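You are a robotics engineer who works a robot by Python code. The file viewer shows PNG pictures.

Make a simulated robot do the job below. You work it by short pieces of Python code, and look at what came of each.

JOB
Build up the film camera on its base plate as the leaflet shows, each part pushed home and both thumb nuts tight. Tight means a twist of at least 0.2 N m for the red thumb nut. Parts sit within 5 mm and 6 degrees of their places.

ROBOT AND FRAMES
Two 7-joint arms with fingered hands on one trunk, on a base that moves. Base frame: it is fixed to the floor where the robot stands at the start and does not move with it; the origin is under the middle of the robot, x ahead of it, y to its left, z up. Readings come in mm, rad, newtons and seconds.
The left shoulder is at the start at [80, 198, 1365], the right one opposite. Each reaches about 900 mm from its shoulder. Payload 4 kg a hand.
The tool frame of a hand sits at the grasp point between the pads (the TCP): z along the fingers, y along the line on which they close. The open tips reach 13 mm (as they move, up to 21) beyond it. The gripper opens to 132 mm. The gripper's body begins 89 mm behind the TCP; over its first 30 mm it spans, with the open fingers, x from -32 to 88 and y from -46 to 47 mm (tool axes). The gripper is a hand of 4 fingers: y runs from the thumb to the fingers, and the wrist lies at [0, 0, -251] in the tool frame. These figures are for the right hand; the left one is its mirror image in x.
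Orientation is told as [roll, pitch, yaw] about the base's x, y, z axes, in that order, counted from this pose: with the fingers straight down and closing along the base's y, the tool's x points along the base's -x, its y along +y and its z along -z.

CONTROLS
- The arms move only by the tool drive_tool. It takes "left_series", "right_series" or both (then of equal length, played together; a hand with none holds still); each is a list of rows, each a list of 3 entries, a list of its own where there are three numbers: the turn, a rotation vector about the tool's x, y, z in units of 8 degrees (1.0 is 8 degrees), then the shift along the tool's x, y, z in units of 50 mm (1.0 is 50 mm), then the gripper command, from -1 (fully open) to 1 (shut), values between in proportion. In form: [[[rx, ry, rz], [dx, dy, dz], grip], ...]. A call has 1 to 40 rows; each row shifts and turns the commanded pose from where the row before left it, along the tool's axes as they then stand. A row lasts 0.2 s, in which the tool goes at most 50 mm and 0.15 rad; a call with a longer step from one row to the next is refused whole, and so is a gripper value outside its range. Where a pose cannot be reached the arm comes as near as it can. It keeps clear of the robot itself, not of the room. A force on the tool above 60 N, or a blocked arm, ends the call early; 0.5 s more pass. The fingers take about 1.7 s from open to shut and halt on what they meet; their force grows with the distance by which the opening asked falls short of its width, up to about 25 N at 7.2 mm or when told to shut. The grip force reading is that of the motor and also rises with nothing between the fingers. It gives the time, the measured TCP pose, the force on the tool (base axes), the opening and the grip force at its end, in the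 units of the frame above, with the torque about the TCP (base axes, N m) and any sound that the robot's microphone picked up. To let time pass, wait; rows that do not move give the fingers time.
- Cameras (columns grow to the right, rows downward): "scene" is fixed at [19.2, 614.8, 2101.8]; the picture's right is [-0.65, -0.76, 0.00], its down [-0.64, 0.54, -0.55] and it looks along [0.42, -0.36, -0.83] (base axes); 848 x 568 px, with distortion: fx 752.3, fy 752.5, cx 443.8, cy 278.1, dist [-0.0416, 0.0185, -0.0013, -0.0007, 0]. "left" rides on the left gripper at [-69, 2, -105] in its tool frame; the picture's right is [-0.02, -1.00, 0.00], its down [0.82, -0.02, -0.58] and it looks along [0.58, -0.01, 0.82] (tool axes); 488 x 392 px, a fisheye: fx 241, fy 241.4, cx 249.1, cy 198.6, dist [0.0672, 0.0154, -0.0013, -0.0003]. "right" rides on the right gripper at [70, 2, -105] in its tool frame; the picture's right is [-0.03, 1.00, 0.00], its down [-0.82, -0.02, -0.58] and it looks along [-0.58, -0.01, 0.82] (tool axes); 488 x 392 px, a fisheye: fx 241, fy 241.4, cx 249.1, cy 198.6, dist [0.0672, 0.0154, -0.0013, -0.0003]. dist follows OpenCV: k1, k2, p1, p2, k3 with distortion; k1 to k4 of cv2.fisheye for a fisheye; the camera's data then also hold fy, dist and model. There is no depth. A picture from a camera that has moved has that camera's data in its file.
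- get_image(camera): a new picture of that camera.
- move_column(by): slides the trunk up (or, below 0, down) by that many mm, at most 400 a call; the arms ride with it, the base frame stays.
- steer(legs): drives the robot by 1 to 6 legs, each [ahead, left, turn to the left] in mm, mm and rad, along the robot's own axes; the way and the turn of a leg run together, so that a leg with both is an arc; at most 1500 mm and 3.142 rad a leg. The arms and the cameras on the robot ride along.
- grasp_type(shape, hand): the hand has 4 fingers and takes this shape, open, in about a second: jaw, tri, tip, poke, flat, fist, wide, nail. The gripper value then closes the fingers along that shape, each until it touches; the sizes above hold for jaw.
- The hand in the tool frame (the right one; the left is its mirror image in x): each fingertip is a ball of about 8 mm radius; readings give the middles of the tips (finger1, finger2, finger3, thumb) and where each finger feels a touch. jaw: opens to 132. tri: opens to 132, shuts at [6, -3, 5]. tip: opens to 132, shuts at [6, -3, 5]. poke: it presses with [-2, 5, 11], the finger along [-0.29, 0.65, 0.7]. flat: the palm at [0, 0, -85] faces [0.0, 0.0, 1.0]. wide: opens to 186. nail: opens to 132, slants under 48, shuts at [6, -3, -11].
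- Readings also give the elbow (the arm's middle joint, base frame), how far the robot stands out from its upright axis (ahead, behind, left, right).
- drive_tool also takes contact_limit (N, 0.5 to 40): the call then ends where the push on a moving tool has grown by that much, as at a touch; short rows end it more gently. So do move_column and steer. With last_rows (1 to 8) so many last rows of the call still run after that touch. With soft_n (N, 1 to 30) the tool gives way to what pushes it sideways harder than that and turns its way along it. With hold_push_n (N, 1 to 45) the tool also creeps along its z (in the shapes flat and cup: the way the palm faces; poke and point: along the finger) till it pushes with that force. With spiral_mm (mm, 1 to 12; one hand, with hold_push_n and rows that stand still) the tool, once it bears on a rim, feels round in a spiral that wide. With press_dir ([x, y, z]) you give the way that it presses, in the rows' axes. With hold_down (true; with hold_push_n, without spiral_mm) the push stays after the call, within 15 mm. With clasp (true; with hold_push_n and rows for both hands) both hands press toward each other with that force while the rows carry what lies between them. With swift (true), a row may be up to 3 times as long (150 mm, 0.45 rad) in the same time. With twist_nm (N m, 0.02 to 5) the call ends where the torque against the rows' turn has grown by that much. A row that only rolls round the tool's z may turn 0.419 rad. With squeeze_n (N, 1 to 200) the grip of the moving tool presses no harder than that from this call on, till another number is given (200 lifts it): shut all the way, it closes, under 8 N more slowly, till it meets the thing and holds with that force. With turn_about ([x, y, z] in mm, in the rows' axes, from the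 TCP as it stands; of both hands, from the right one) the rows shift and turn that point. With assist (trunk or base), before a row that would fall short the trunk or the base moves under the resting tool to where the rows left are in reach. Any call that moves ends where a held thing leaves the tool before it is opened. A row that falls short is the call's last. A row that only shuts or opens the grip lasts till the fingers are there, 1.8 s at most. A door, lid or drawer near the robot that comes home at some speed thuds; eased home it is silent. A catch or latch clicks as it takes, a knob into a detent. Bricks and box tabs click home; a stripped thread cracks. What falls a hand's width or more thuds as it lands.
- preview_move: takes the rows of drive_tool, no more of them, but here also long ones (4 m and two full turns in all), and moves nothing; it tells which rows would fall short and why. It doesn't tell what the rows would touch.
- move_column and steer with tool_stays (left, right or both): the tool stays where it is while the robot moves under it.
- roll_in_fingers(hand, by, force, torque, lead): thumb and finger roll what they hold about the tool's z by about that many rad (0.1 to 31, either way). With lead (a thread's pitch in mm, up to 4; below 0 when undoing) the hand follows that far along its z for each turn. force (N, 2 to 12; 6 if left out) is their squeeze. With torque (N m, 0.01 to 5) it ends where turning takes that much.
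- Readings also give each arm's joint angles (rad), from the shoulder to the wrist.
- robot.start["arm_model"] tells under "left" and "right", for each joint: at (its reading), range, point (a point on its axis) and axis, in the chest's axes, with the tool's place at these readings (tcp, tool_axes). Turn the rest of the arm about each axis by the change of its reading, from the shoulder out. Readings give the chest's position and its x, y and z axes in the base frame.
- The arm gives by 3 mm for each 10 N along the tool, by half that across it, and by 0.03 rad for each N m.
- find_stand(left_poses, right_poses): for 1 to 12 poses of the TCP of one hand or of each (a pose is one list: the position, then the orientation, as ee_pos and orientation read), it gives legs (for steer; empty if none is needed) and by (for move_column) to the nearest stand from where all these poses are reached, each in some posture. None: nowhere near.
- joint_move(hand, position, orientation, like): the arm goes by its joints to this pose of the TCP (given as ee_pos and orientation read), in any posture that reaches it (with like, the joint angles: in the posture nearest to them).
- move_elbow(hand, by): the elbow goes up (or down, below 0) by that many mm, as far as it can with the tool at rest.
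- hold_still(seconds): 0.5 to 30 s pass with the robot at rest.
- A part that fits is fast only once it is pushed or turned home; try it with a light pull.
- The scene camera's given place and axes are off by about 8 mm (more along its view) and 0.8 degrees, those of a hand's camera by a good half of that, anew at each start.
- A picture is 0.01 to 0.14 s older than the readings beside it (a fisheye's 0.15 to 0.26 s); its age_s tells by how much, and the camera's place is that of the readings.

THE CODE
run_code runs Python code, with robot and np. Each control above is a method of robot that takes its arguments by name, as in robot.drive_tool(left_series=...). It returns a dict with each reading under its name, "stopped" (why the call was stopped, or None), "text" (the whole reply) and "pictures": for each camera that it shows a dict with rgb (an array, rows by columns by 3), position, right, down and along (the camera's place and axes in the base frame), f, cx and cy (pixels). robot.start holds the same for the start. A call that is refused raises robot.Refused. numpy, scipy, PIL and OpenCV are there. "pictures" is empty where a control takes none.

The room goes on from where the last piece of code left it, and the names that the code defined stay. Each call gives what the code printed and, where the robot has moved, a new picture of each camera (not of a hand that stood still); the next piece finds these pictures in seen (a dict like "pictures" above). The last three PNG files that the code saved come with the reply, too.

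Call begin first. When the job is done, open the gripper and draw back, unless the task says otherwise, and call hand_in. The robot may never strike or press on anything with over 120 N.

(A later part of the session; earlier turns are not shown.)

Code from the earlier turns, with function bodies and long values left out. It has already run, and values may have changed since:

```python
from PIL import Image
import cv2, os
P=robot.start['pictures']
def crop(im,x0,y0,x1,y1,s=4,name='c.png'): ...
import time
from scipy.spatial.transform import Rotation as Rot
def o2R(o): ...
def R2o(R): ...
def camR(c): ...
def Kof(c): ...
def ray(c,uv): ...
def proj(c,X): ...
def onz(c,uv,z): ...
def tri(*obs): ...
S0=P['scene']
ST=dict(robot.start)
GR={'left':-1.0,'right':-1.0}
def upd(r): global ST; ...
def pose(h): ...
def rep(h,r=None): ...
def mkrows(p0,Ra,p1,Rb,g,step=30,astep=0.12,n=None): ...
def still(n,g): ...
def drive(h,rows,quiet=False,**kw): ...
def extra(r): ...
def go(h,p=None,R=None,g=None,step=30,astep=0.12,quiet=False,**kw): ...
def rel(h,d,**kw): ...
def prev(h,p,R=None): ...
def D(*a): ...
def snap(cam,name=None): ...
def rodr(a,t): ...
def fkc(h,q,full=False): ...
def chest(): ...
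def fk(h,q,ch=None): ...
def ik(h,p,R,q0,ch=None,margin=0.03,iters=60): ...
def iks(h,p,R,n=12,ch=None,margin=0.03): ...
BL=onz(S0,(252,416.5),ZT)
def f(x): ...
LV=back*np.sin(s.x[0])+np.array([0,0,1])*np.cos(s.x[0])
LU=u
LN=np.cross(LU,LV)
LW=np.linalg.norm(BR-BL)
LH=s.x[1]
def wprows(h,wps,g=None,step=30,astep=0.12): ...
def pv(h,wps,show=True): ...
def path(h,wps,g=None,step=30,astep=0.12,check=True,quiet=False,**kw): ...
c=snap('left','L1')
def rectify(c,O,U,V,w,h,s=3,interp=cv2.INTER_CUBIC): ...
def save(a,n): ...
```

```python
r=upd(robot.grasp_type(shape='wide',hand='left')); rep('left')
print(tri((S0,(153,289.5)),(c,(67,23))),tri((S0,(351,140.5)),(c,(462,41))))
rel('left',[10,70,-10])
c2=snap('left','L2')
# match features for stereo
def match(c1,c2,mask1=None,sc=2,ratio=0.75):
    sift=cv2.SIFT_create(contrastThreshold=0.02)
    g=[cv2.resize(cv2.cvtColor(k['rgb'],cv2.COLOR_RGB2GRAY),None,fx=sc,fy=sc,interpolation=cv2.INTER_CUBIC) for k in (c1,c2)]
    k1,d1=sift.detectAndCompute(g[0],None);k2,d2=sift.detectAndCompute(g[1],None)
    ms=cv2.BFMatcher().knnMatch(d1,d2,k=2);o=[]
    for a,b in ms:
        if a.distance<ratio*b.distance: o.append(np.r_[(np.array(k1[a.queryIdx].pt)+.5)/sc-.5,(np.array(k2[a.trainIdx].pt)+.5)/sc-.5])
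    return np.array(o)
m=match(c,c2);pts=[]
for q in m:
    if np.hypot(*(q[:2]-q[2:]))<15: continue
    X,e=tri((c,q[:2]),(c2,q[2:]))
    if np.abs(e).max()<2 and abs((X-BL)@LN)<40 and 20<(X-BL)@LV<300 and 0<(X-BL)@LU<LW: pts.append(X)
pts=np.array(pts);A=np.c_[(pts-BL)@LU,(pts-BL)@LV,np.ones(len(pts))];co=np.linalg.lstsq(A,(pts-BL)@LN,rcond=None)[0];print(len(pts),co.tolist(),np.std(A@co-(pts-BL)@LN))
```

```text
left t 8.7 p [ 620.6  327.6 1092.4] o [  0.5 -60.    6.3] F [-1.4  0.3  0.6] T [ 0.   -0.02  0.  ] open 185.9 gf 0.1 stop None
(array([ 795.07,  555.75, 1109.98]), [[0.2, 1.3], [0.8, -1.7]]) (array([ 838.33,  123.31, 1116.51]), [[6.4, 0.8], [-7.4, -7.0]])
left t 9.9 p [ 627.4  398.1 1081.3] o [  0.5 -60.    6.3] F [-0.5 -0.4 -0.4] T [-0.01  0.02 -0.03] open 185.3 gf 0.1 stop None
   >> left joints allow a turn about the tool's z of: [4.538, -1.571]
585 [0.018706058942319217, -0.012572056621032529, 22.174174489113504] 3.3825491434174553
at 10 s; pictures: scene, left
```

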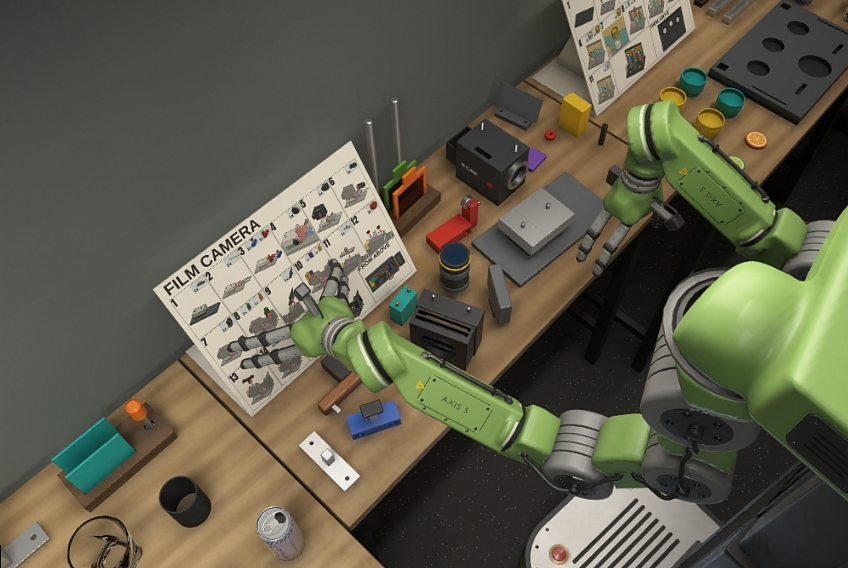

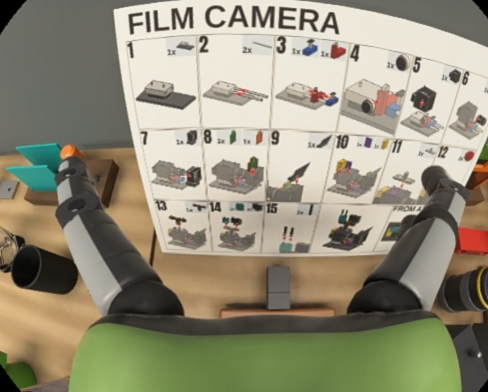

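```python
SC1=seen['scene']
def campose(h,p,R):
    c0=P[h];p0=np.array(robot.start[h+'_ee_pos']);Ra=o2R(robot.start[h+'_orientation'])
    c=dict(c0);M=R@Ra.T
    c['position']=np.array(p)+M@(c0['position']-p0)
    for k in('right','down','along'): c[k]=M@c0[k]
    return c
cl=campose('left',[395.4,235.4,1084.2],D(0,0,0))
print('matte pin',tri((SC1,(467,308)),(cl,(402,47))),'antenna',tri((SC1,(408.5,374)),(cl,(211,34))))
O2=BL+LN*22+LU*0
LU2=LU+co[0]*LN;LV2=LV+co[1]*LN
def LP(u,v,n=0): return O2+LU2*u+LV2*v+LN*n
for i,u in enumerate((70,213,356)):
    p=LP(u,180,32);print(p)
    path('left',[(LP(u,180,60),D(0,-58,7.5)),(p,None)],contact_limit=None) if False else path('left',[(LP(u,180,60),D(0,-58,7.5)),(p,None)])
    c=snap('left','R1_%d'%i)
    save(rectify(c,LP(u-95,290),LU2,-LV2,190,130,7),'r%d.png'%i)
    rel('left',LN*25,quiet=True)
```

```text
matte pin (array([ 468.25,  183.35, 1089.08]), [[1.6, -5.2], [-20.6, 5.5]]) antenna (array([486.79, 281.86, 931.04]), [[7.4, 1.5], [-9.0, -9.8]])
[ 697.46  469.56 1032.41]
left t 11.8 p [ 699.6  470.6 1030.4] o [ -0.3 -58.3   8.1] F [ 0.1  0.9 -0.2] T [0.   0.04 0.  ] open 185.3 gf 0.1 stop None
   >> left joints allow a turn about the tool's z of: [4.189, -1.745]
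   >> left joints allow a turn about the tool's z of: [4.363, -1.745]
[ 713.35  327.42 1033.74]
left t 14.4 p [ 711.4  326.9 1034.8] o [  0.2 -57.9   7.3] F [-0.3 -0.5 -0.5] T [-0.01  0.   -0.02] open 185.3 gf 0.0 stop None
   >> left joints allow a turn about the tool's z of: [4.712, -1.396]
   >> left joints allow a turn about the tool's z of: [4.712, -1.222]
[ 729.25  185.29 1035.08]
left t 17.0 p [ 730.1  186.3 1036.5] o [  0.2 -57.9   7.3] F [0.2 1.  0.6] T [ 0.01  0.01 -0.02] open 185.3 gf 0.0 stop None
   >> left joints allow a turn about the tool's z of: [5.061, -0.873]
   >> left joints allow a turn about the tool's z of: [5.061, -0.873]
at 18 s; pictures: scene, left, r0.png, r1.png, r2.png
```

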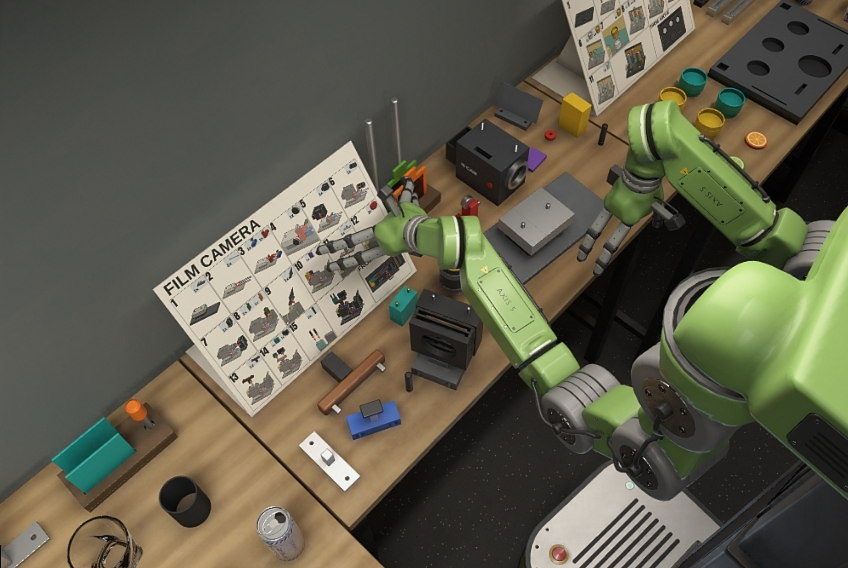

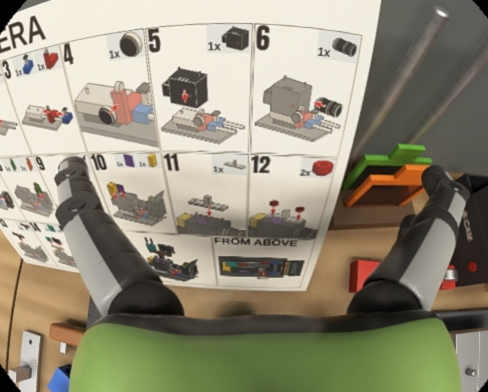

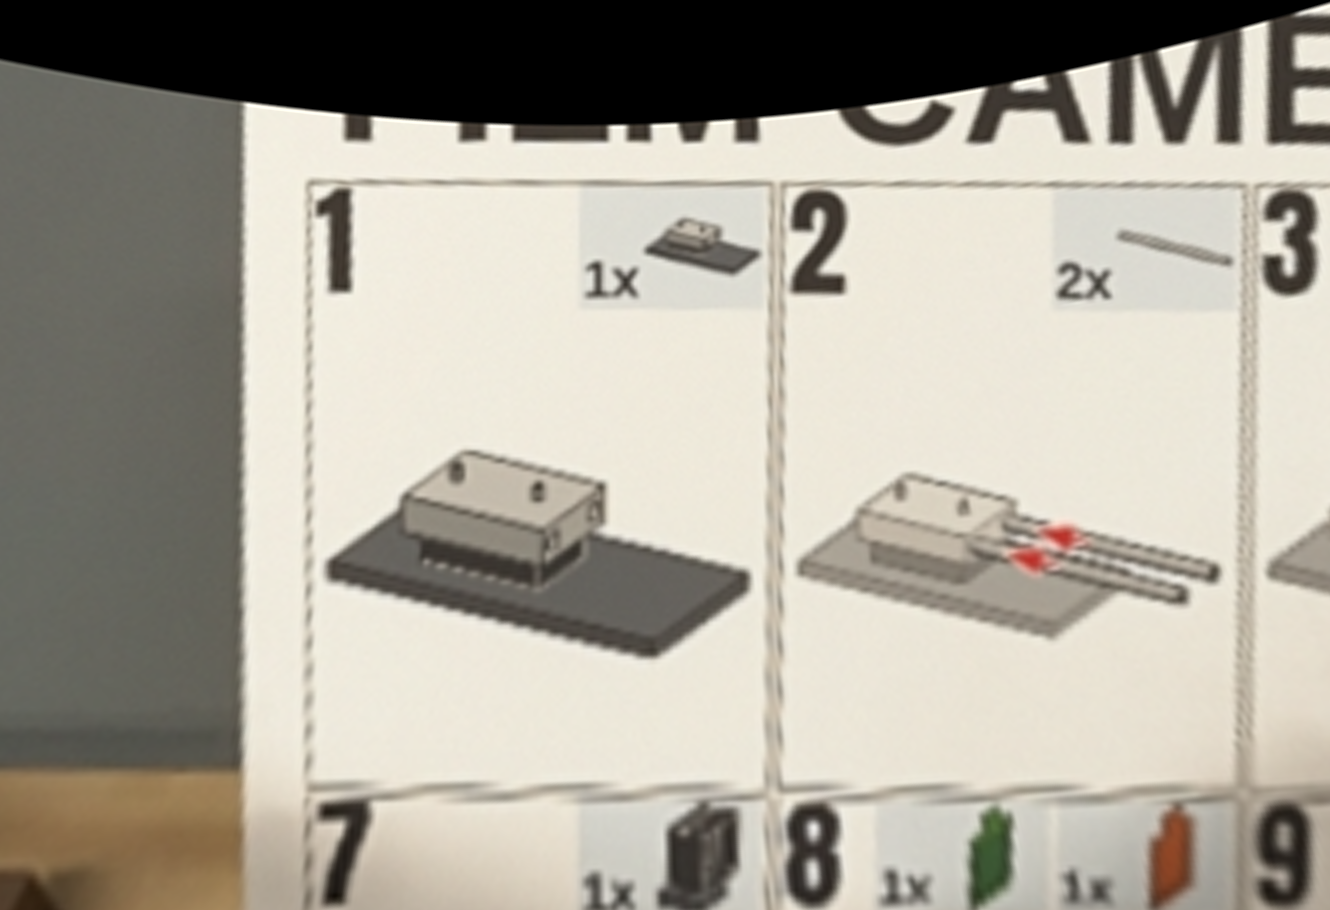

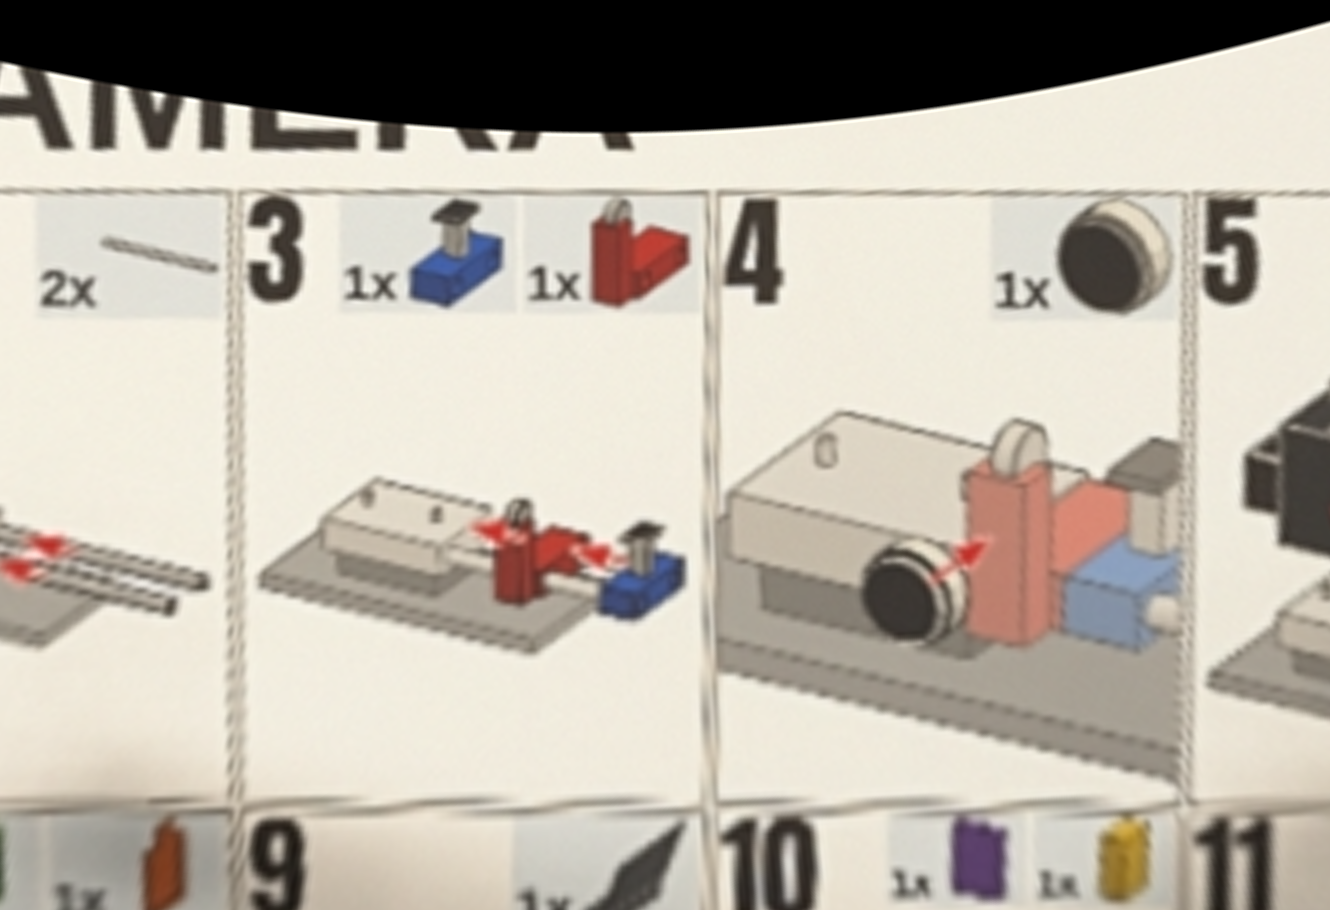

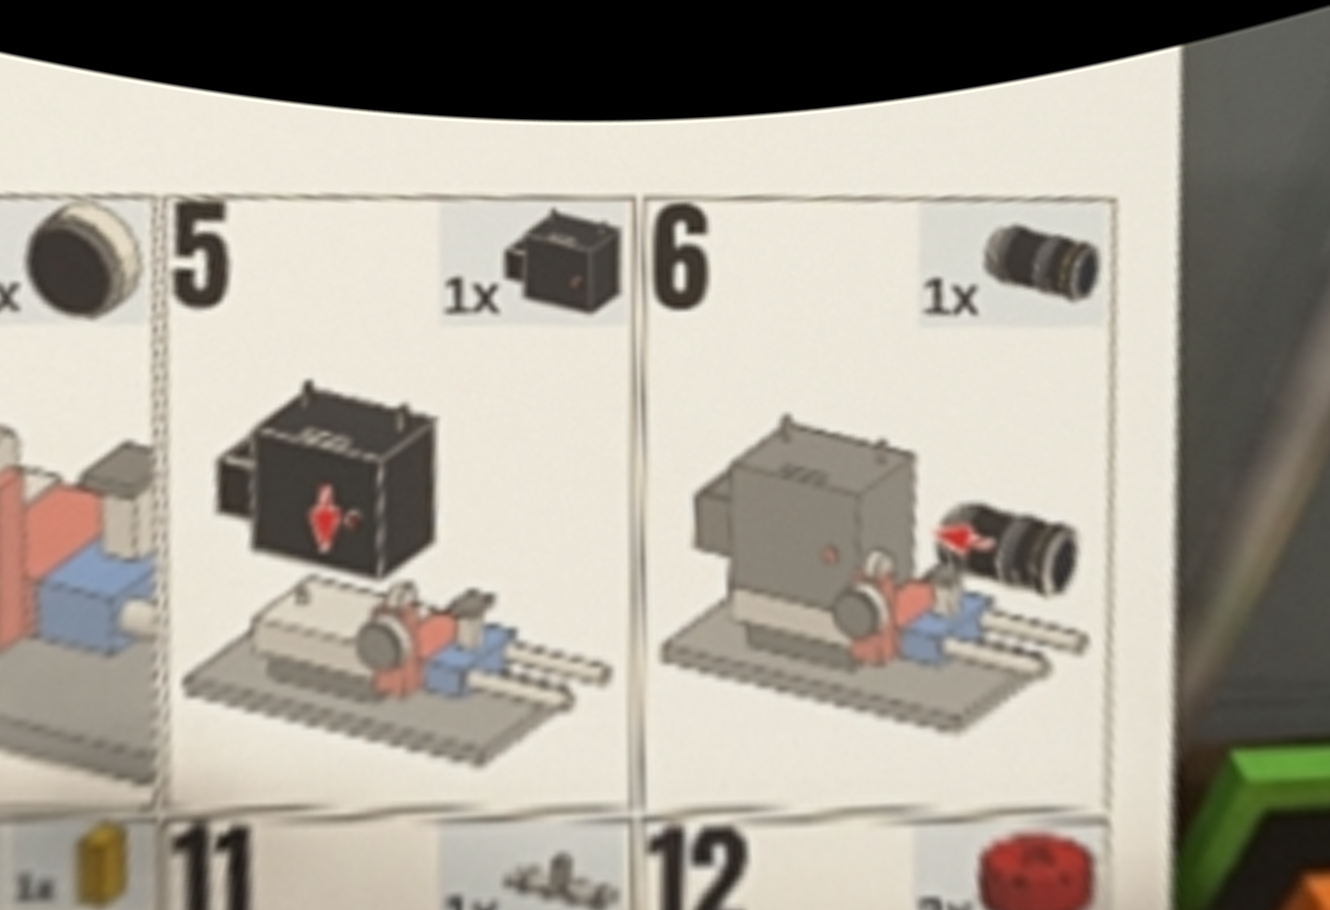

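```python
for i,u in enumerate((340,213,75)):
    p=LP(u,112,40);print(p)
    path('left',[(LP(u,150,65),D(0,-47,7.5)),(p,None)],quiet=True);rep('left')
    c=snap('left','R2_%d'%i)
    save(rectify(c,LP(u-95,190),LU2,-LV2,190,200,6.5),'r%d.png'%i)
    go('left',LP(u,150,65),quiet=True)
```

```text
[686.14 195.89 980.47]
   >> left joints allow a turn about the tool's z of: [5.061, -0.873]
left t 19.8 p [687.9 198.3 980. ] o [ -0.3 -47.1   7.6] F [0.1 0.2 0.2] T [-0.03 -0.02 -0.01] open 185.3 gf 0.0 stop None
   >> left joints allow a turn about the tool's z of: [5.061, -0.873]
[672.02 322.12 979.28]
   >> left joints allow a turn about the tool's z of: [4.712, -1.222]
left t 23.1 p [674.2 320.9 983.9] o [ -0.2 -47.    7.7] F [ 0.   0.  -0.1] T [-0.01  0.    0.01] open 185.3 gf 0.1 stop None
   >> left joints allow a turn about the tool's z of: [4.712, -1.222]
[656.68 459.29 977.99]
   >> left joints allow a turn about the tool's z of: [4.363, -1.745]
left t 25.8 p [657.7 458.1 978. ] o [  0.1 -46.6   7.3] F [-0.3 -0.6  0.1] T [-0.01  0.03  0.  ] open 185.3 gf 0.0 stop None
   >> left joints allow a turn about the tool's z of: [4.538, -1.571]
at 27 s; pictures: scene, left, r0.png, r1.png, r2.png
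```

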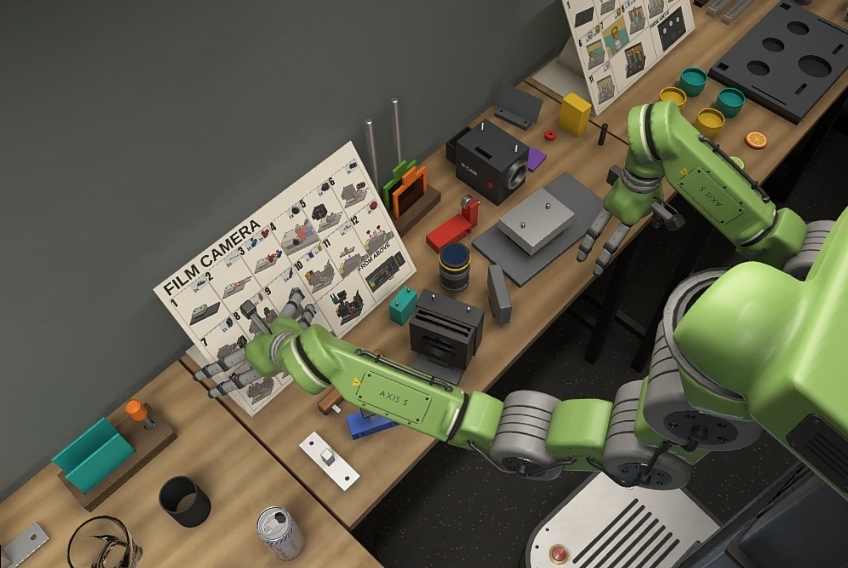

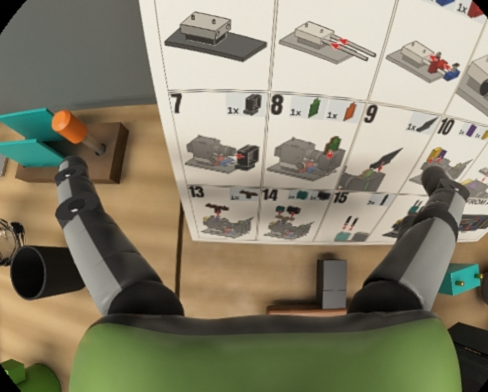

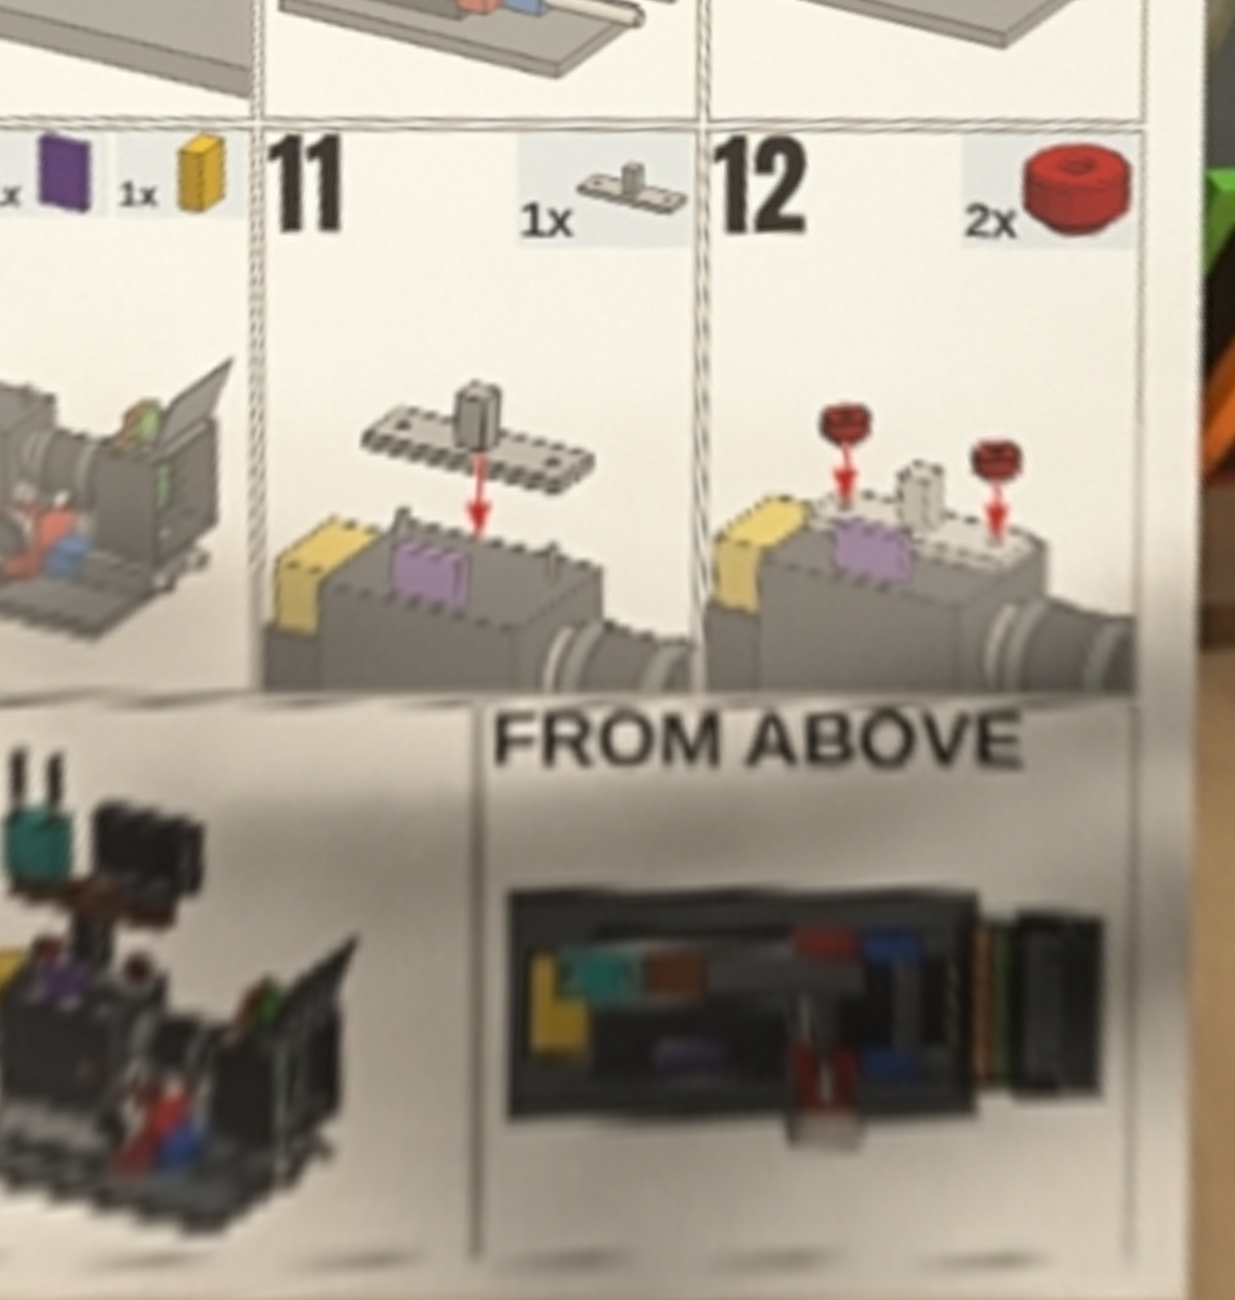

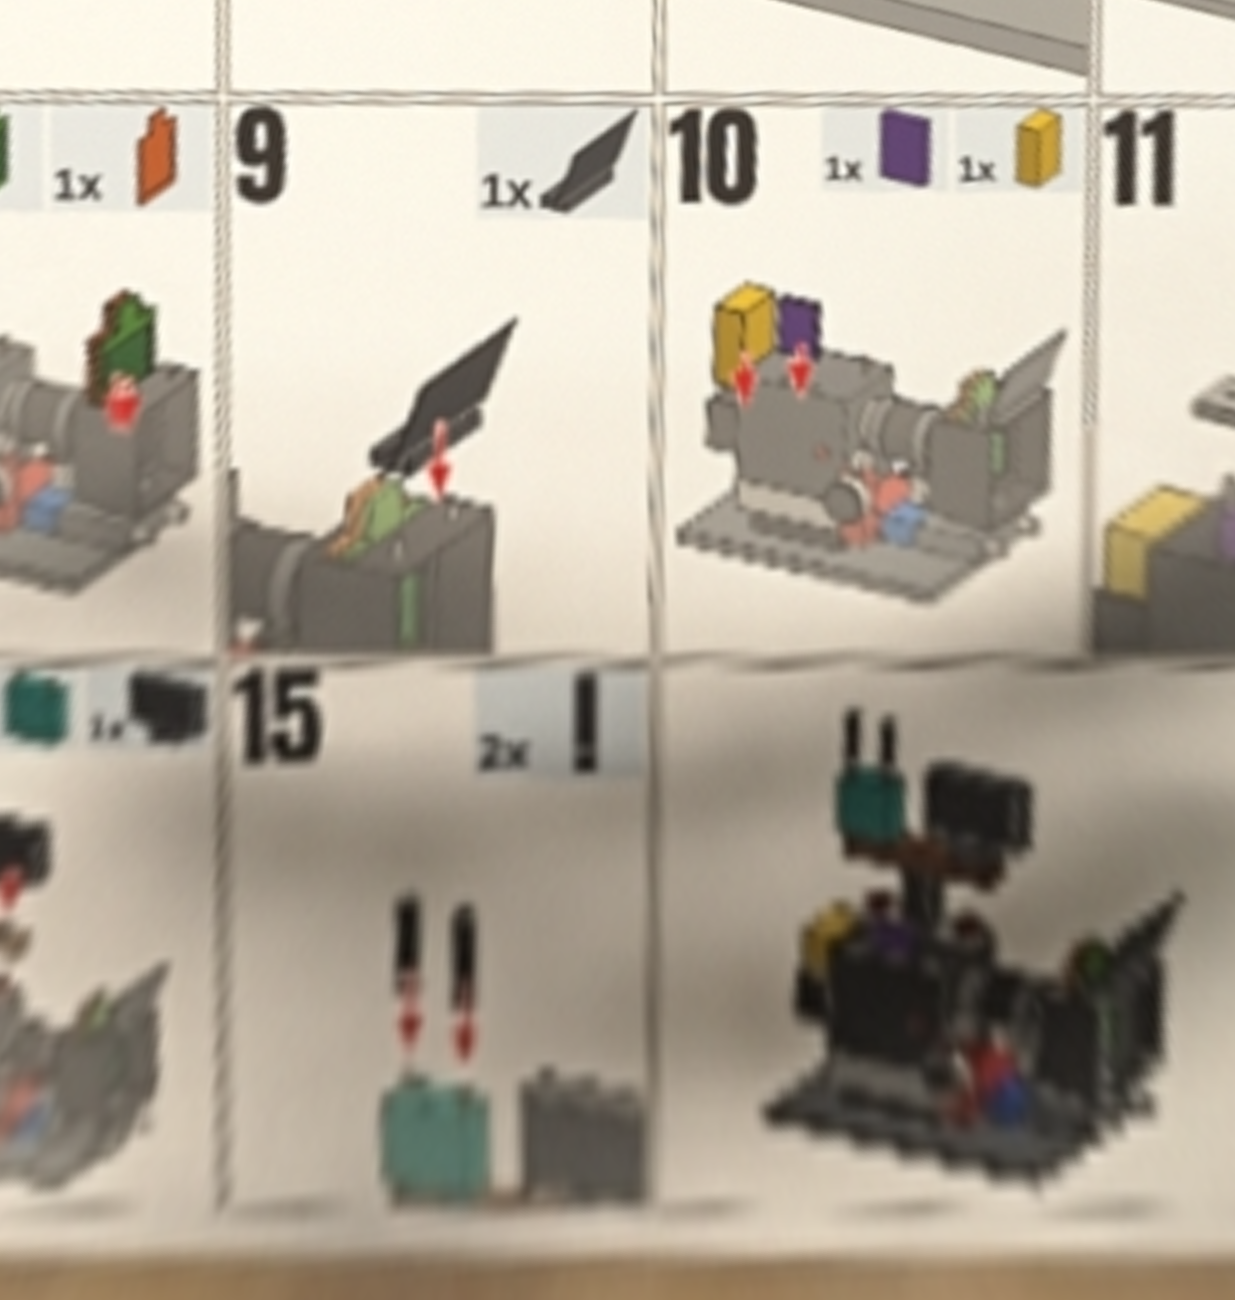

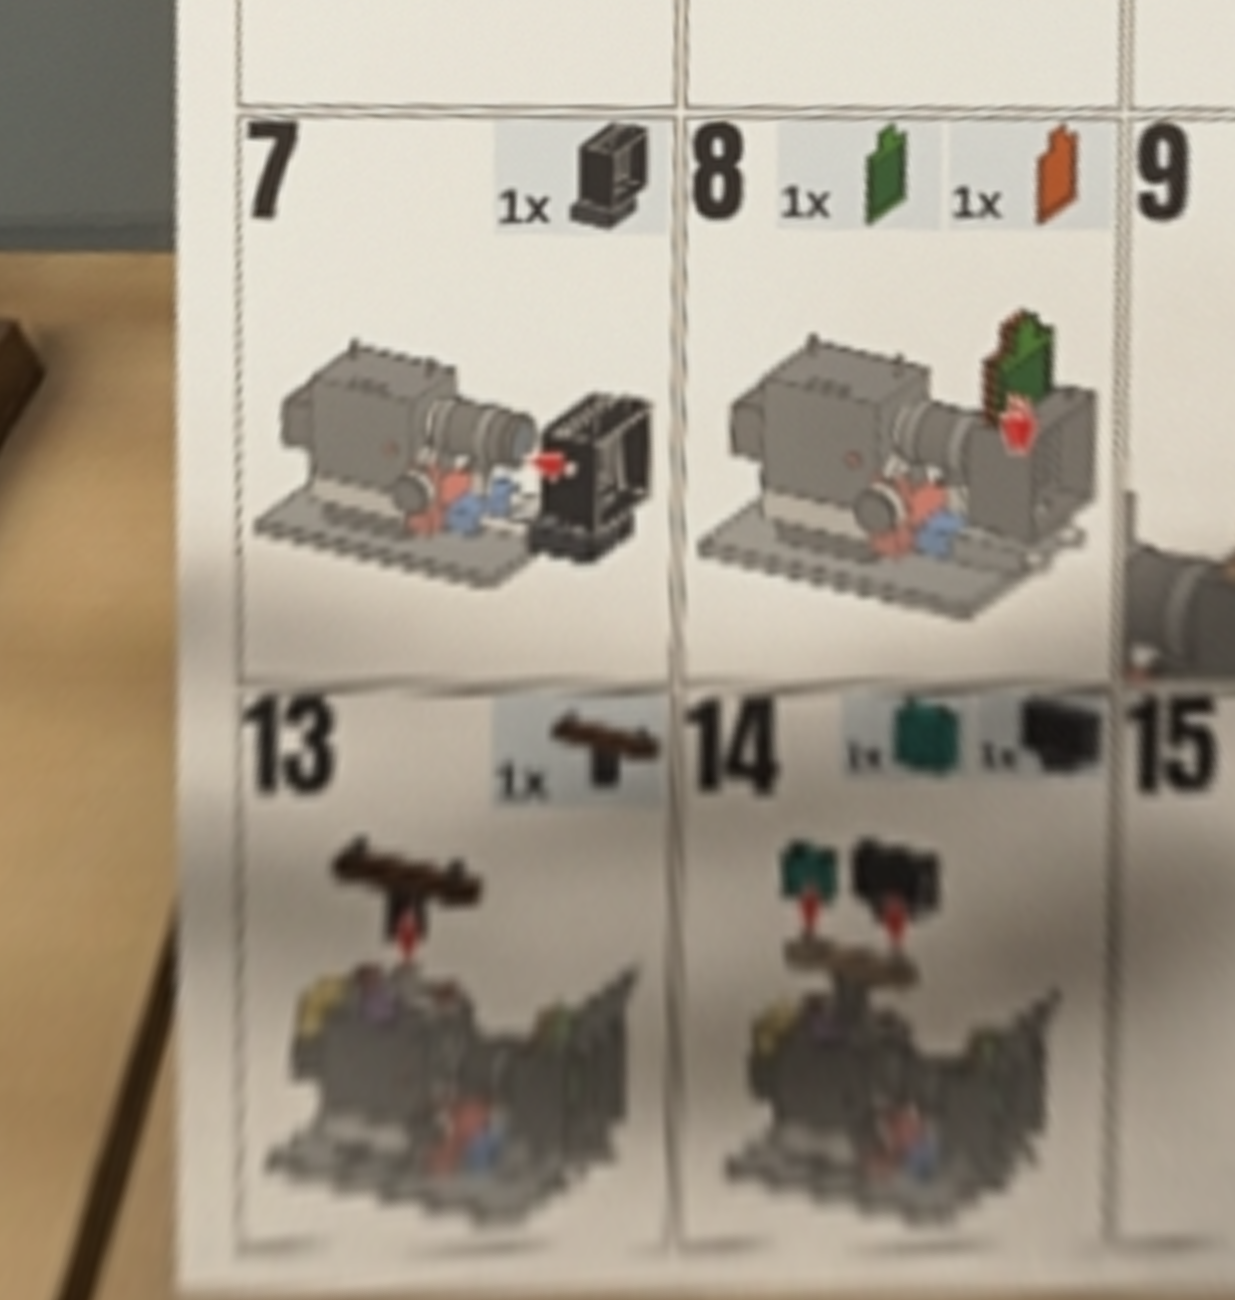

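```python
def Rz(a): return Rot.from_euler('z',a,degrees=True).as_matrix()
def Rx(a): return Rot.from_euler('x',a,degrees=True).as_matrix()
def Ry(a): return Rot.from_euler('y',a,degrees=True).as_matrix()
def hold(h,t=0.5):
    r=upd(robot.hold_still(seconds=t)); return r
def shot(h,name=None):
    hold(h)
    c=snap(h,name); c['tp'],c['tR']=pose(h); c['hand']=h; c['q']=ST[h+'_joint angles']; return c
CALL=[]
L=[((630,380,1090),D(0,-60,7)),((640,380,1100),D(0,-60,7)@Rz(40)),((630,400,1105),D(0,-60,7)@Rz(85)),((650,370,1110),D(0,-55,7)@Rz(130)),((660,380,1120),D(0,-45,0)@Rz(170)),
   ((650,370,1110),D(0,-55,7)@Rz(100)),((650,420,1090),D(0,-60,-20)@Rz(30)),((660,340,1090),D(0,-65,35)@Rz(0)),((640,320,1100),D(0,-60,7)@Rz(-45)),((690,340,1110),D(0,-80,7)@Rz(-20)),((600,340,1120),D(0,-72,7))]
for p,R in L:
    if not pv('left',[(p,R)],False): continue
    r=go('left',p,R,quiet=True,astep=0.14); a=np.array(ST['left_ee_pos']); 
    CALL.append(shot('left')); print(np.array(p),a,ST['left_ee_pos'],np.degrees(Rot.from_matrix(R.T@pose('left')[1]).as_rotvec()),ST['stopped'])
def montage(L,n=3,name='m.png'):
    L=[(k['rgb'] if isinstance(k,dict) else k) for k in L]
    L=L+[np.zeros_like(L[0])]*(-len(L)%n)
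    save(np.vstack([np.hstack(L[i:i+n]) for i in range(0,len(L),n)]),name)
montage(CALL,4)
```

```text
>> left joints allow a turn about the tool's z of: [4.538, -1.571]
[ 630  380 1090] [ 628.2  378.9 1090.8] [627.9, 379.1, 1090.6] [-0.09 -0.22 -0.28] None
   >> left joints allow a turn about the tool's z of: [3.84, -2.094]
[ 640  380 1100] [ 642.7  381.  1100. ] [642.8, 381.2, 1099.9] [-0.16  0.21  0.15] None
   >> left joints allow a turn about the tool's z of: [2.967, -2.967]
[ 630  400 1105] [ 629.2  399.7 1106.5] [629.4, 399.6, 1106.4] [-0.12 -0.16  0.19] None
   >> left joints allow a turn about the tool's z of: [2.443, -3.665]
[ 650  370 1110] [ 649.9  369.2 1109.3] [649.7, 369.4, 1109.6] [ 0.17  0.09 -0.13] None
   >> left joints allow a turn about the tool's z of: [1.745, -4.363]
[ 660  380 1120] [ 660.6  379.5 1120.4] [660.6, 379.6, 1120.4] [-0.39 -0.11 -0.15] None
   >> left joints allow a turn about the tool's z of: [2.967, -3.142]
[ 650  370 1110] [ 650.5  371.8 1108.9] [650.3, 371.7, 1108.9] [-0.25  0.15  0.27] None
   >> left joints allow a turn about the tool's z of: [3.491, -2.618]
[ 650  420 1090] [ 649.7  418.1 1088.2] [649.7, 417.9, 1088.4] [ 0.05  0.03 -0.03] None
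   >> left joints allow a turn about the tool's z of: [5.585, -0.349]
[ 660  340 1090] [ 659.4  341.6 1091.1] [659.1, 341.6, 1091.3] [-0.02  0.26  0.07] None
   >> left joints allow a turn about the tool's z of: [5.411, -0.524]
[ 640  320 1100] [ 641.5  320.3 1099.4] [641.7, 320.1, 1099.3] [-0.06 -0.09 -0.01] None
   >> left joints allow a turn about the tool's z of: [4.712, -2.618]
[ 690  340 1110] [ 689.4  340.5 1109.2] [689.6, 340.4, 1109.0] [-0.03 -0.06 -0.17] None
   >> left joints allow a turn about the tool's z of: [4.538, -1.571]
[ 600  340 1120] [ 600.9  339.5 1121.6] [600.6, 339.9, 1121.9] [ 0.03 -0.02  0.23] None
at 53 s; pictures: scene, left, m.png
```

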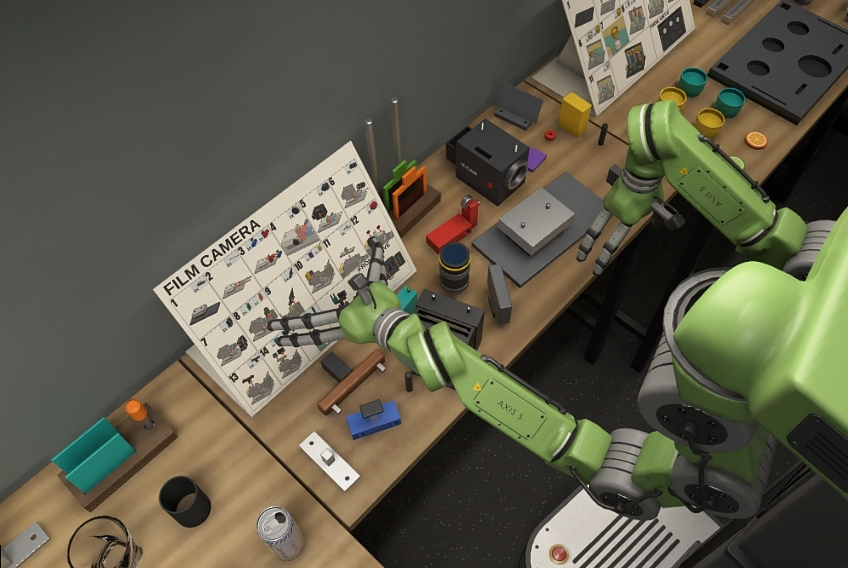

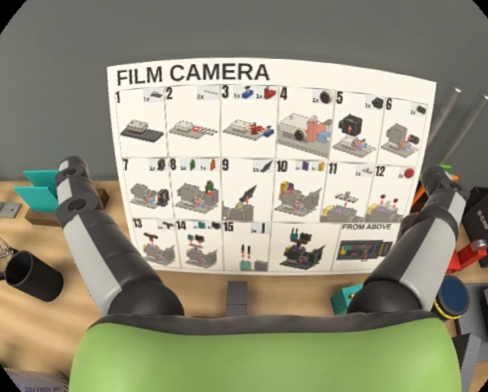

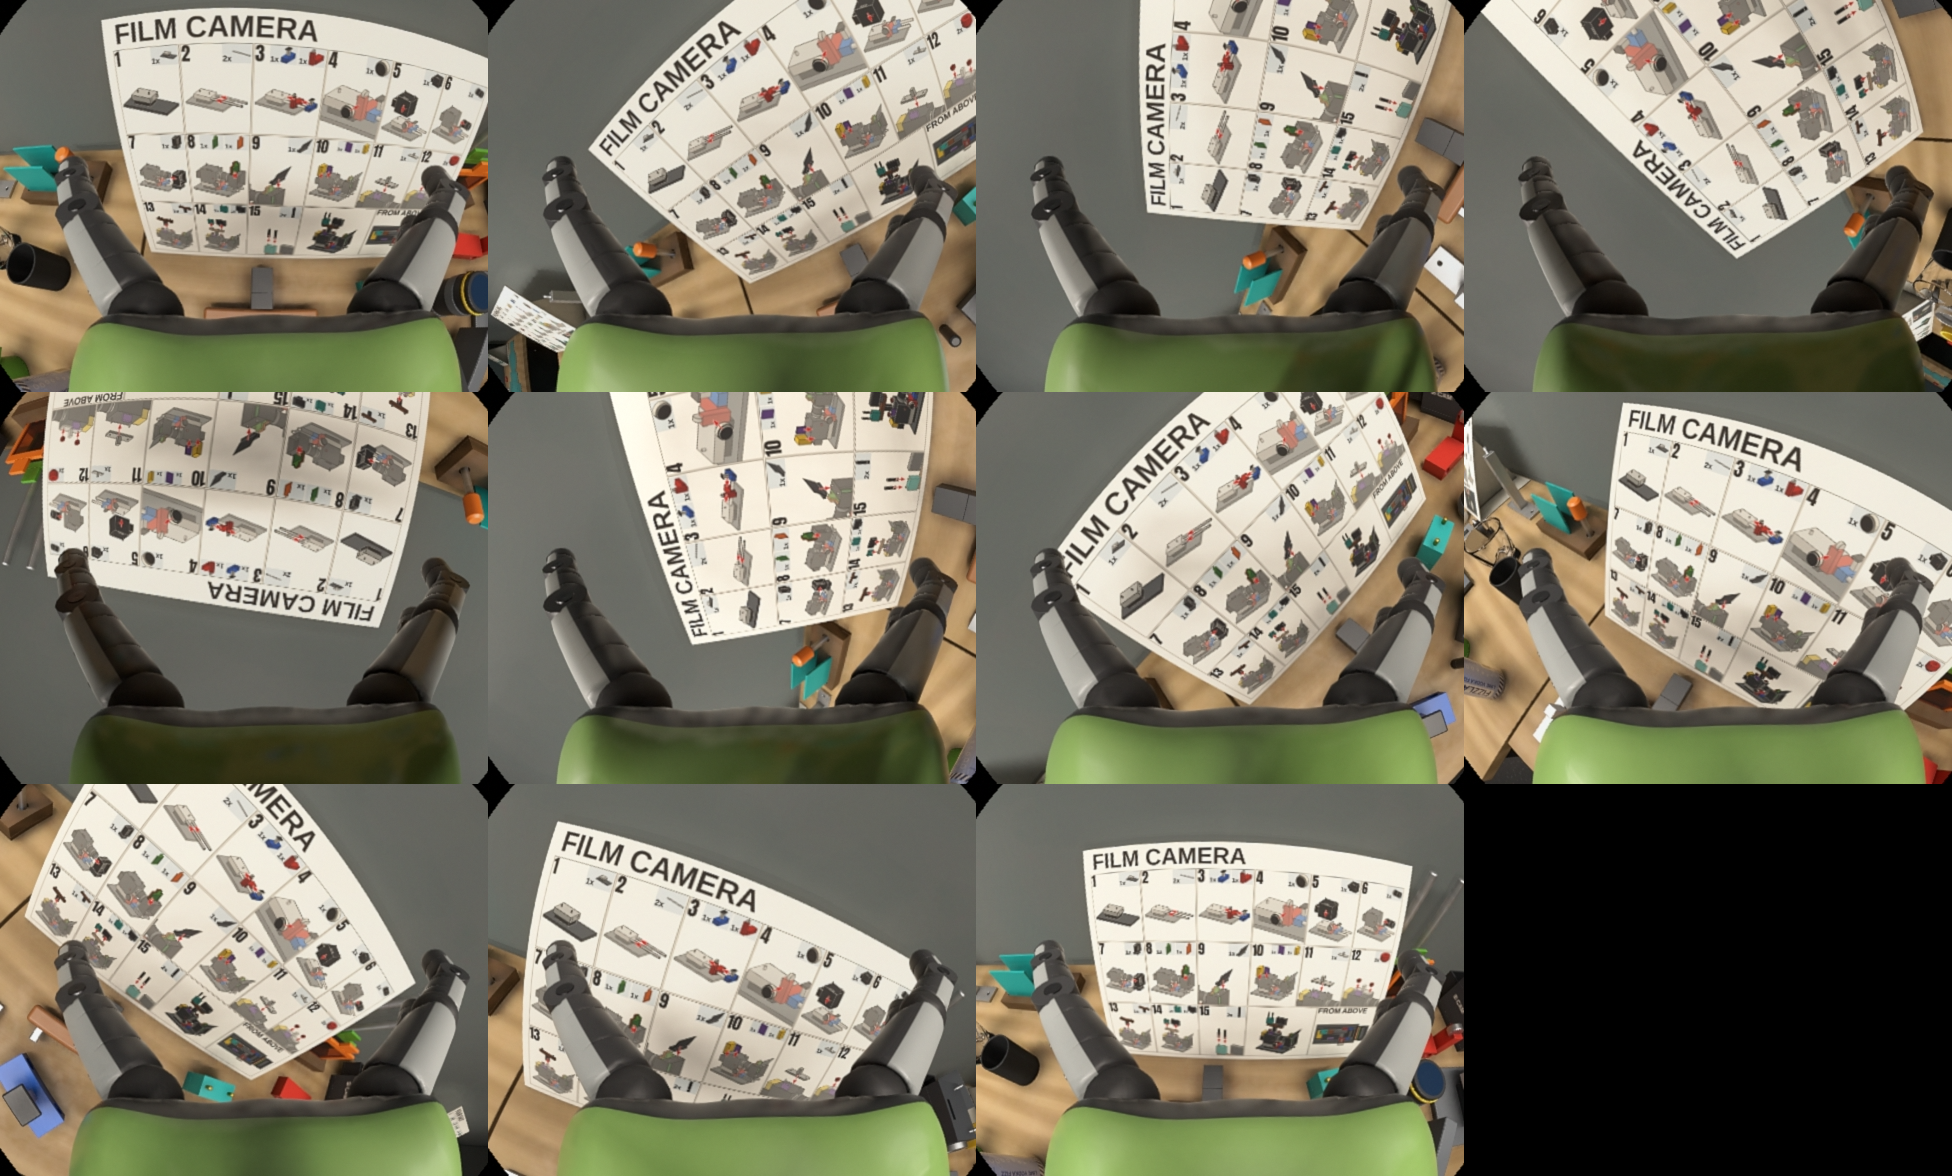

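```python
SS=2.0
def gray(a): return cv2.cvtColor(a,cv2.COLOR_RGB2GRAY)
Oref=LP(-10,310);WW,HH=450,330
def rect_g(c): return gray(rectify(c,Oref,LU2,-LV2,WW,HH,SS,cv2.INTER_LINEAR))
REF=rect_g(CALL[-1])
msk=np.zeros_like(REF);msk[40:610,60:840]=255
FEAT=cv2.goodFeaturesToTrack(REF,220,0.02,18,mask=msk,blockSize=7)[:,0]
sift=cv2.SIFT_create();kr,dr=sift.detectAndCompute(REF,None)
def track(c):
    g=rect_g(c);k,d=sift.detectAndCompute(g,None)
    ms=[a for a,b in cv2.BFMatcher().knnMatch(dr,d,k=2) if a.distance<0.8*b.distance]
    A=np.float32([kr[a.queryIdx].pt for a in ms]);B=np.float32([k[a.trainIdx].pt for a in ms]);ok=np.linalg.norm(A-B,axis=1)<70
    H,inl=cv2.findHomography(A[ok],B[ok],cv2.RANSAC,2.5)
    w=cv2.warpPerspective(g,H,REF.shape[::-1],flags=cv2.INTER_LINEAR|cv2.WARP_INVERSE_MAP)
    a=cv2.GaussianBlur(REF,(0,0),1.2);b=cv2.GaussianBlur(w,(0,0),1.2);out=[];r=14;s=5
    for j,(x,y) in enumerate(FEAT.astype(int)):
        T=a[y-r:y+r+1,x-r:x+r+1];I=b[y-r-s:y+r+s+1,x-r-s:x+r+s+1]
        m=cv2.matchTemplate(I,T,cv2.TM_CCOEFF_NORMED);iy,ix=np.unravel_index(m.argmax(),m.shape)
        if m.max()<0.9 or min(ix,iy)==0 or max(ix,iy)==2*s: continue
        dx=0.5*(m[iy,ix-1]-m[iy,ix+1])/(m[iy,ix-1]-2*m[iy,ix]+m[iy,ix+1]);dy=0.5*(m[iy-1,ix]-m[iy+1,ix])/(m[iy-1,ix]-2*m[iy,ix]+m[iy+1,ix])
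        q=H@np.array([x+ix-s+dx,y+iy-s+dy,1]);q=q[:2]/q[2]
        X=Oref+(q[0]+.5)/SS*LU2-(q[1]+.5)/SS*LV2
        out.append(np.r_[j,proj(c,X)])
    return np.array(out)
for c in CALL: c['tr']=track(c)
print(len(FEAT),[len(c['tr']) for c in CALL])
# nominal mounts
NOM={}
for h in('left','right'):
    p0=np.array(robot.start[h+'_ee_pos']);Ra=o2R(robot.start[h+'_orientation'])
    NOM[h]=(Ra.T@(P[h]['position']-p0),Ra.T@camR(P[h]));print(h,NOM[h])
for c in CALL[:4]: print(c['tR'].T@(c['position']-c['tp']),np.degrees(Rot.from_matrix(NOM['left'][1].T@c['tR'].T@camR(c)).as_rotvec()))
```

```text
220 [212, 199, 157, 165, 184, 161, 200, 182, 187, 156, 220]
left (array([ -69.8 ,    1.01, -103.7 ]), array([[-0.02,  0.82,  0.58],
       [-1.  , -0.02, -0.01],
       [-0.  , -0.58,  0.82]]))
right (array([  69.9 ,    0.77, -105.13]), array([[-0.03, -0.82, -0.58],
       [ 1.  , -0.02, -0.02],
       [ 0.  , -0.58,  0.82]]))
[ -70.16    1.09 -103.11] [-0.11 -0.    0.  ]
[ -70.2     2.34 -104.93] [-0.11  0.06 -0.05]
[ -69.83    1.78 -104.03] [-0.05  0.11 -0.25]
[ -68.85    0.85 -103.88] [-0.04 -0.06 -0.24]
at 53 s; pictures: none, as the robot has not moved
```

```python
from scipy.sparse import lil_matrix
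def withpose(c,p,R):
    k=dict(c);k['position']=p;k['right'],k['down'],k['along']=R[:,0],R[:,1],R[:,2];return k
def rv(v): return Rot.from_rotvec(v).as_matrix()
UV0=np.c_[(FEAT.astype(int)[:,0]+.5)/SS,-(FEAT.astype(int)[:,1]+.5)/SS]
RL=np.array([LU2,LV2,LN]).T;u_,s_,v_=np.linalg.svd(RL);RL=u_@v_
def BA(views,hands,use='cam',sp=0.6,sr=0.003):
    nv=len(views);nf=len(FEAT);nh=len(hands)
    def unpack(x): return x[:3],x[3:3+6*nh].reshape(nh,6),x[3+6*nh:3+6*nh+6*nv].reshape(nv,6),x[3+6*nh+6*nv:].reshape(nf,2)
    def pts(x):
        pl,he,dv,uv=unpack(x);R=RL@rv([pl[0]/300,pl[1]/300,0]);return Oref+RL[:,2]*pl[2]+(UV0+uv)@R[:,:2].T
    def res(x):
        pl,he,dv,uv=unpack(x);X=pts(x);o=[]
        for i,c in enumerate(views):
            e=he[hands.index(c['hand'])]
            if use=='cam' or c['hand']=='scene': p,R=c['position'],camR(c)
            else: p,R=c['tp']+c['tR']@NOM[c['hand']][0],c['tR']@NOM[c['hand']][1]
            k=withpose(c,p+R@e[:3]+dv[i,:3],rv(dv[i,3:]/300)@R@rv(e[3:]/300))
            o.append(((proj(k,X[c['tr'][:,0].astype(int)])-c['tr'][:,1:])/0.3).ravel())
        o.append((dv/[sp,sp,sp,sr*300,sr*300,sr*300]).ravel());o.append(uv.ravel()/50);o.append((he/[8,8,8,4,4,4]).ravel())
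        return np.concatenate(o)
    n=3+6*nh+6*nv+2*nf;m=len(res(np.zeros(n)));S=lil_matrix((m,n));r=0
    for i,c in enumerate(views):
        for j in c['tr'][:,0].astype(int):
            S[r:r+2,:3+6*nh]=1;S[r:r+2,3+6*nh+6*i:9+6*nh+6*i]=1;S[r:r+2,3+6*nh+6*nv+2*j:5+6*nh+6*nv+2*j]=1;r+=2
    nd=r
    for k in range(6*nv+2*nf): S[r,3+6*nh+k]=1;r+=1
    for k in range(6*nh): S[r,3+k]=1;r+=1
    from scipy.optimize._numdiff import approx_derivative,group_columns
    S=S.tocsr();G=group_columns(S);x=np.zeros(n)
    for it in range(8):
        f=res(x);J=approx_derivative(res,x,sparsity=(S,G),method='2-point',abs_step=1e-4).toarray()
        w=np.ones(m)
        if it>1: w[:nd]=1/np.sqrt(1+(f[:nd]/2)**2)
        Jw=J*w[:,None];Hh=Jw.T@Jw;x=x-np.linalg.solve(Hh,Jw.T@(f*w))
    f=res(x);sd=np.sqrt(np.diag(np.linalg.inv(Hh)))
    pl,he,dv,uv=unpack(x)
    print('rms px',np.sqrt(np.mean(f[:nd]**2))*0.3,'plane',pl);print('he mm',he[:,:3],'deg',np.degrees(he[:,3:]/300),'sd',sd[3:3+6*nh]);print('view noise',dv[:,:3].std(0),np.degrees(dv[:,3:].std(0)/300))
    return he,dv,pts(x)
t=time.time()
a=BA(CALL,['left'],'cam');b=BA(CALL,['left'],'tcp');print(time.time()-t)
```

```text
rms px 0.08945677433101412 plane [ 2.57 -1.92 13.65]
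he mm [[ -3.47   2.61 -10.93]] deg [[ 0.08 -0.28  0.1 ]] sd [0.24 0.52 1.22 0.31 0.54 0.93]
view noise [0.3  0.47 0.34] [0.04 0.06 0.07]
rms px 0.08952070829816323 plane [ 2.92 -2.16 15.92]
he mm [[ -3.9    4.46 -13.11]] deg [[ 0.09 -0.26 -0.06]] sd [0.24 0.52 1.22 0.31 0.54 0.93]
view noise [0.56 0.54 0.41] [0.03 0.06 0.08]
4.9338459968566895
at 53 s; pictures: none, as the robot has not moved
```

```python
HE={'left':a[0][0].copy(),'right':np.zeros(6),'scene':np.zeros(6)}
def fix(c,h=None):
    h=h or c['hand']
    if 'raw' not in c: c['raw']=(c['position'].copy(),camR(c))
    p,R=c['raw'];e=HE[h]
    c['hand']=h;c['position']=p+R@e[:3];R=R@rv(e[3:]/300);c['right'],c['down'],c['along']=R[:,0],R[:,1],R[:,2]
    return c
def look(h,name=None):
    if h=='scene': c=snap('scene',name);c['hand']='scene';return fix(c)
    return fix(shot(h,name))
def up(c,name='a.png',s=3,box=None,gamma=1.0):
    im=c['rgb'] if isinstance(c,dict) else c
    x0,y0,x1,y1=box or (0,0,im.shape[1],im.shape[0])
    a=cv2.resize(im[y0:y1,x0:x1],None,fx=s,fy=s,interpolation=cv2.INTER_CUBIC)
    if gamma!=1: a=(255*(a/255.)**gamma).astype(np.uint8)
    if name: save(a,name)
    return a
for i,(p,R) in enumerate([((540,440,1060),D(0,-25,0)),((540,300,1090),D(0,-25,0)),((560,120,1100),D(0,-25,-10))]):
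    path('left',[(p,R)],quiet=True);c=look('left','SL%d'%i);up(c,'s%d.png'%i,3,gamma=0.8)
rep('left')
```

```text
>> left joints allow a turn about the tool's z of: [4.887, -1.396]
   >> left joints allow a turn about the tool's z of: [5.411, -1.047]
   >> left joints allow a turn about the tool's z of: [5.585, -0.698]
left t 60.6 p [ 562.4  120.  1097.1] o [  0.4 -25.3  -9.9] F [1.3 0.  0.6] T [ 0.   -0.02 -0.03] open 185.3 gf 0.1 stop None
at 61 s; pictures: scene, left, s0.png, s1.png, s2.png
```

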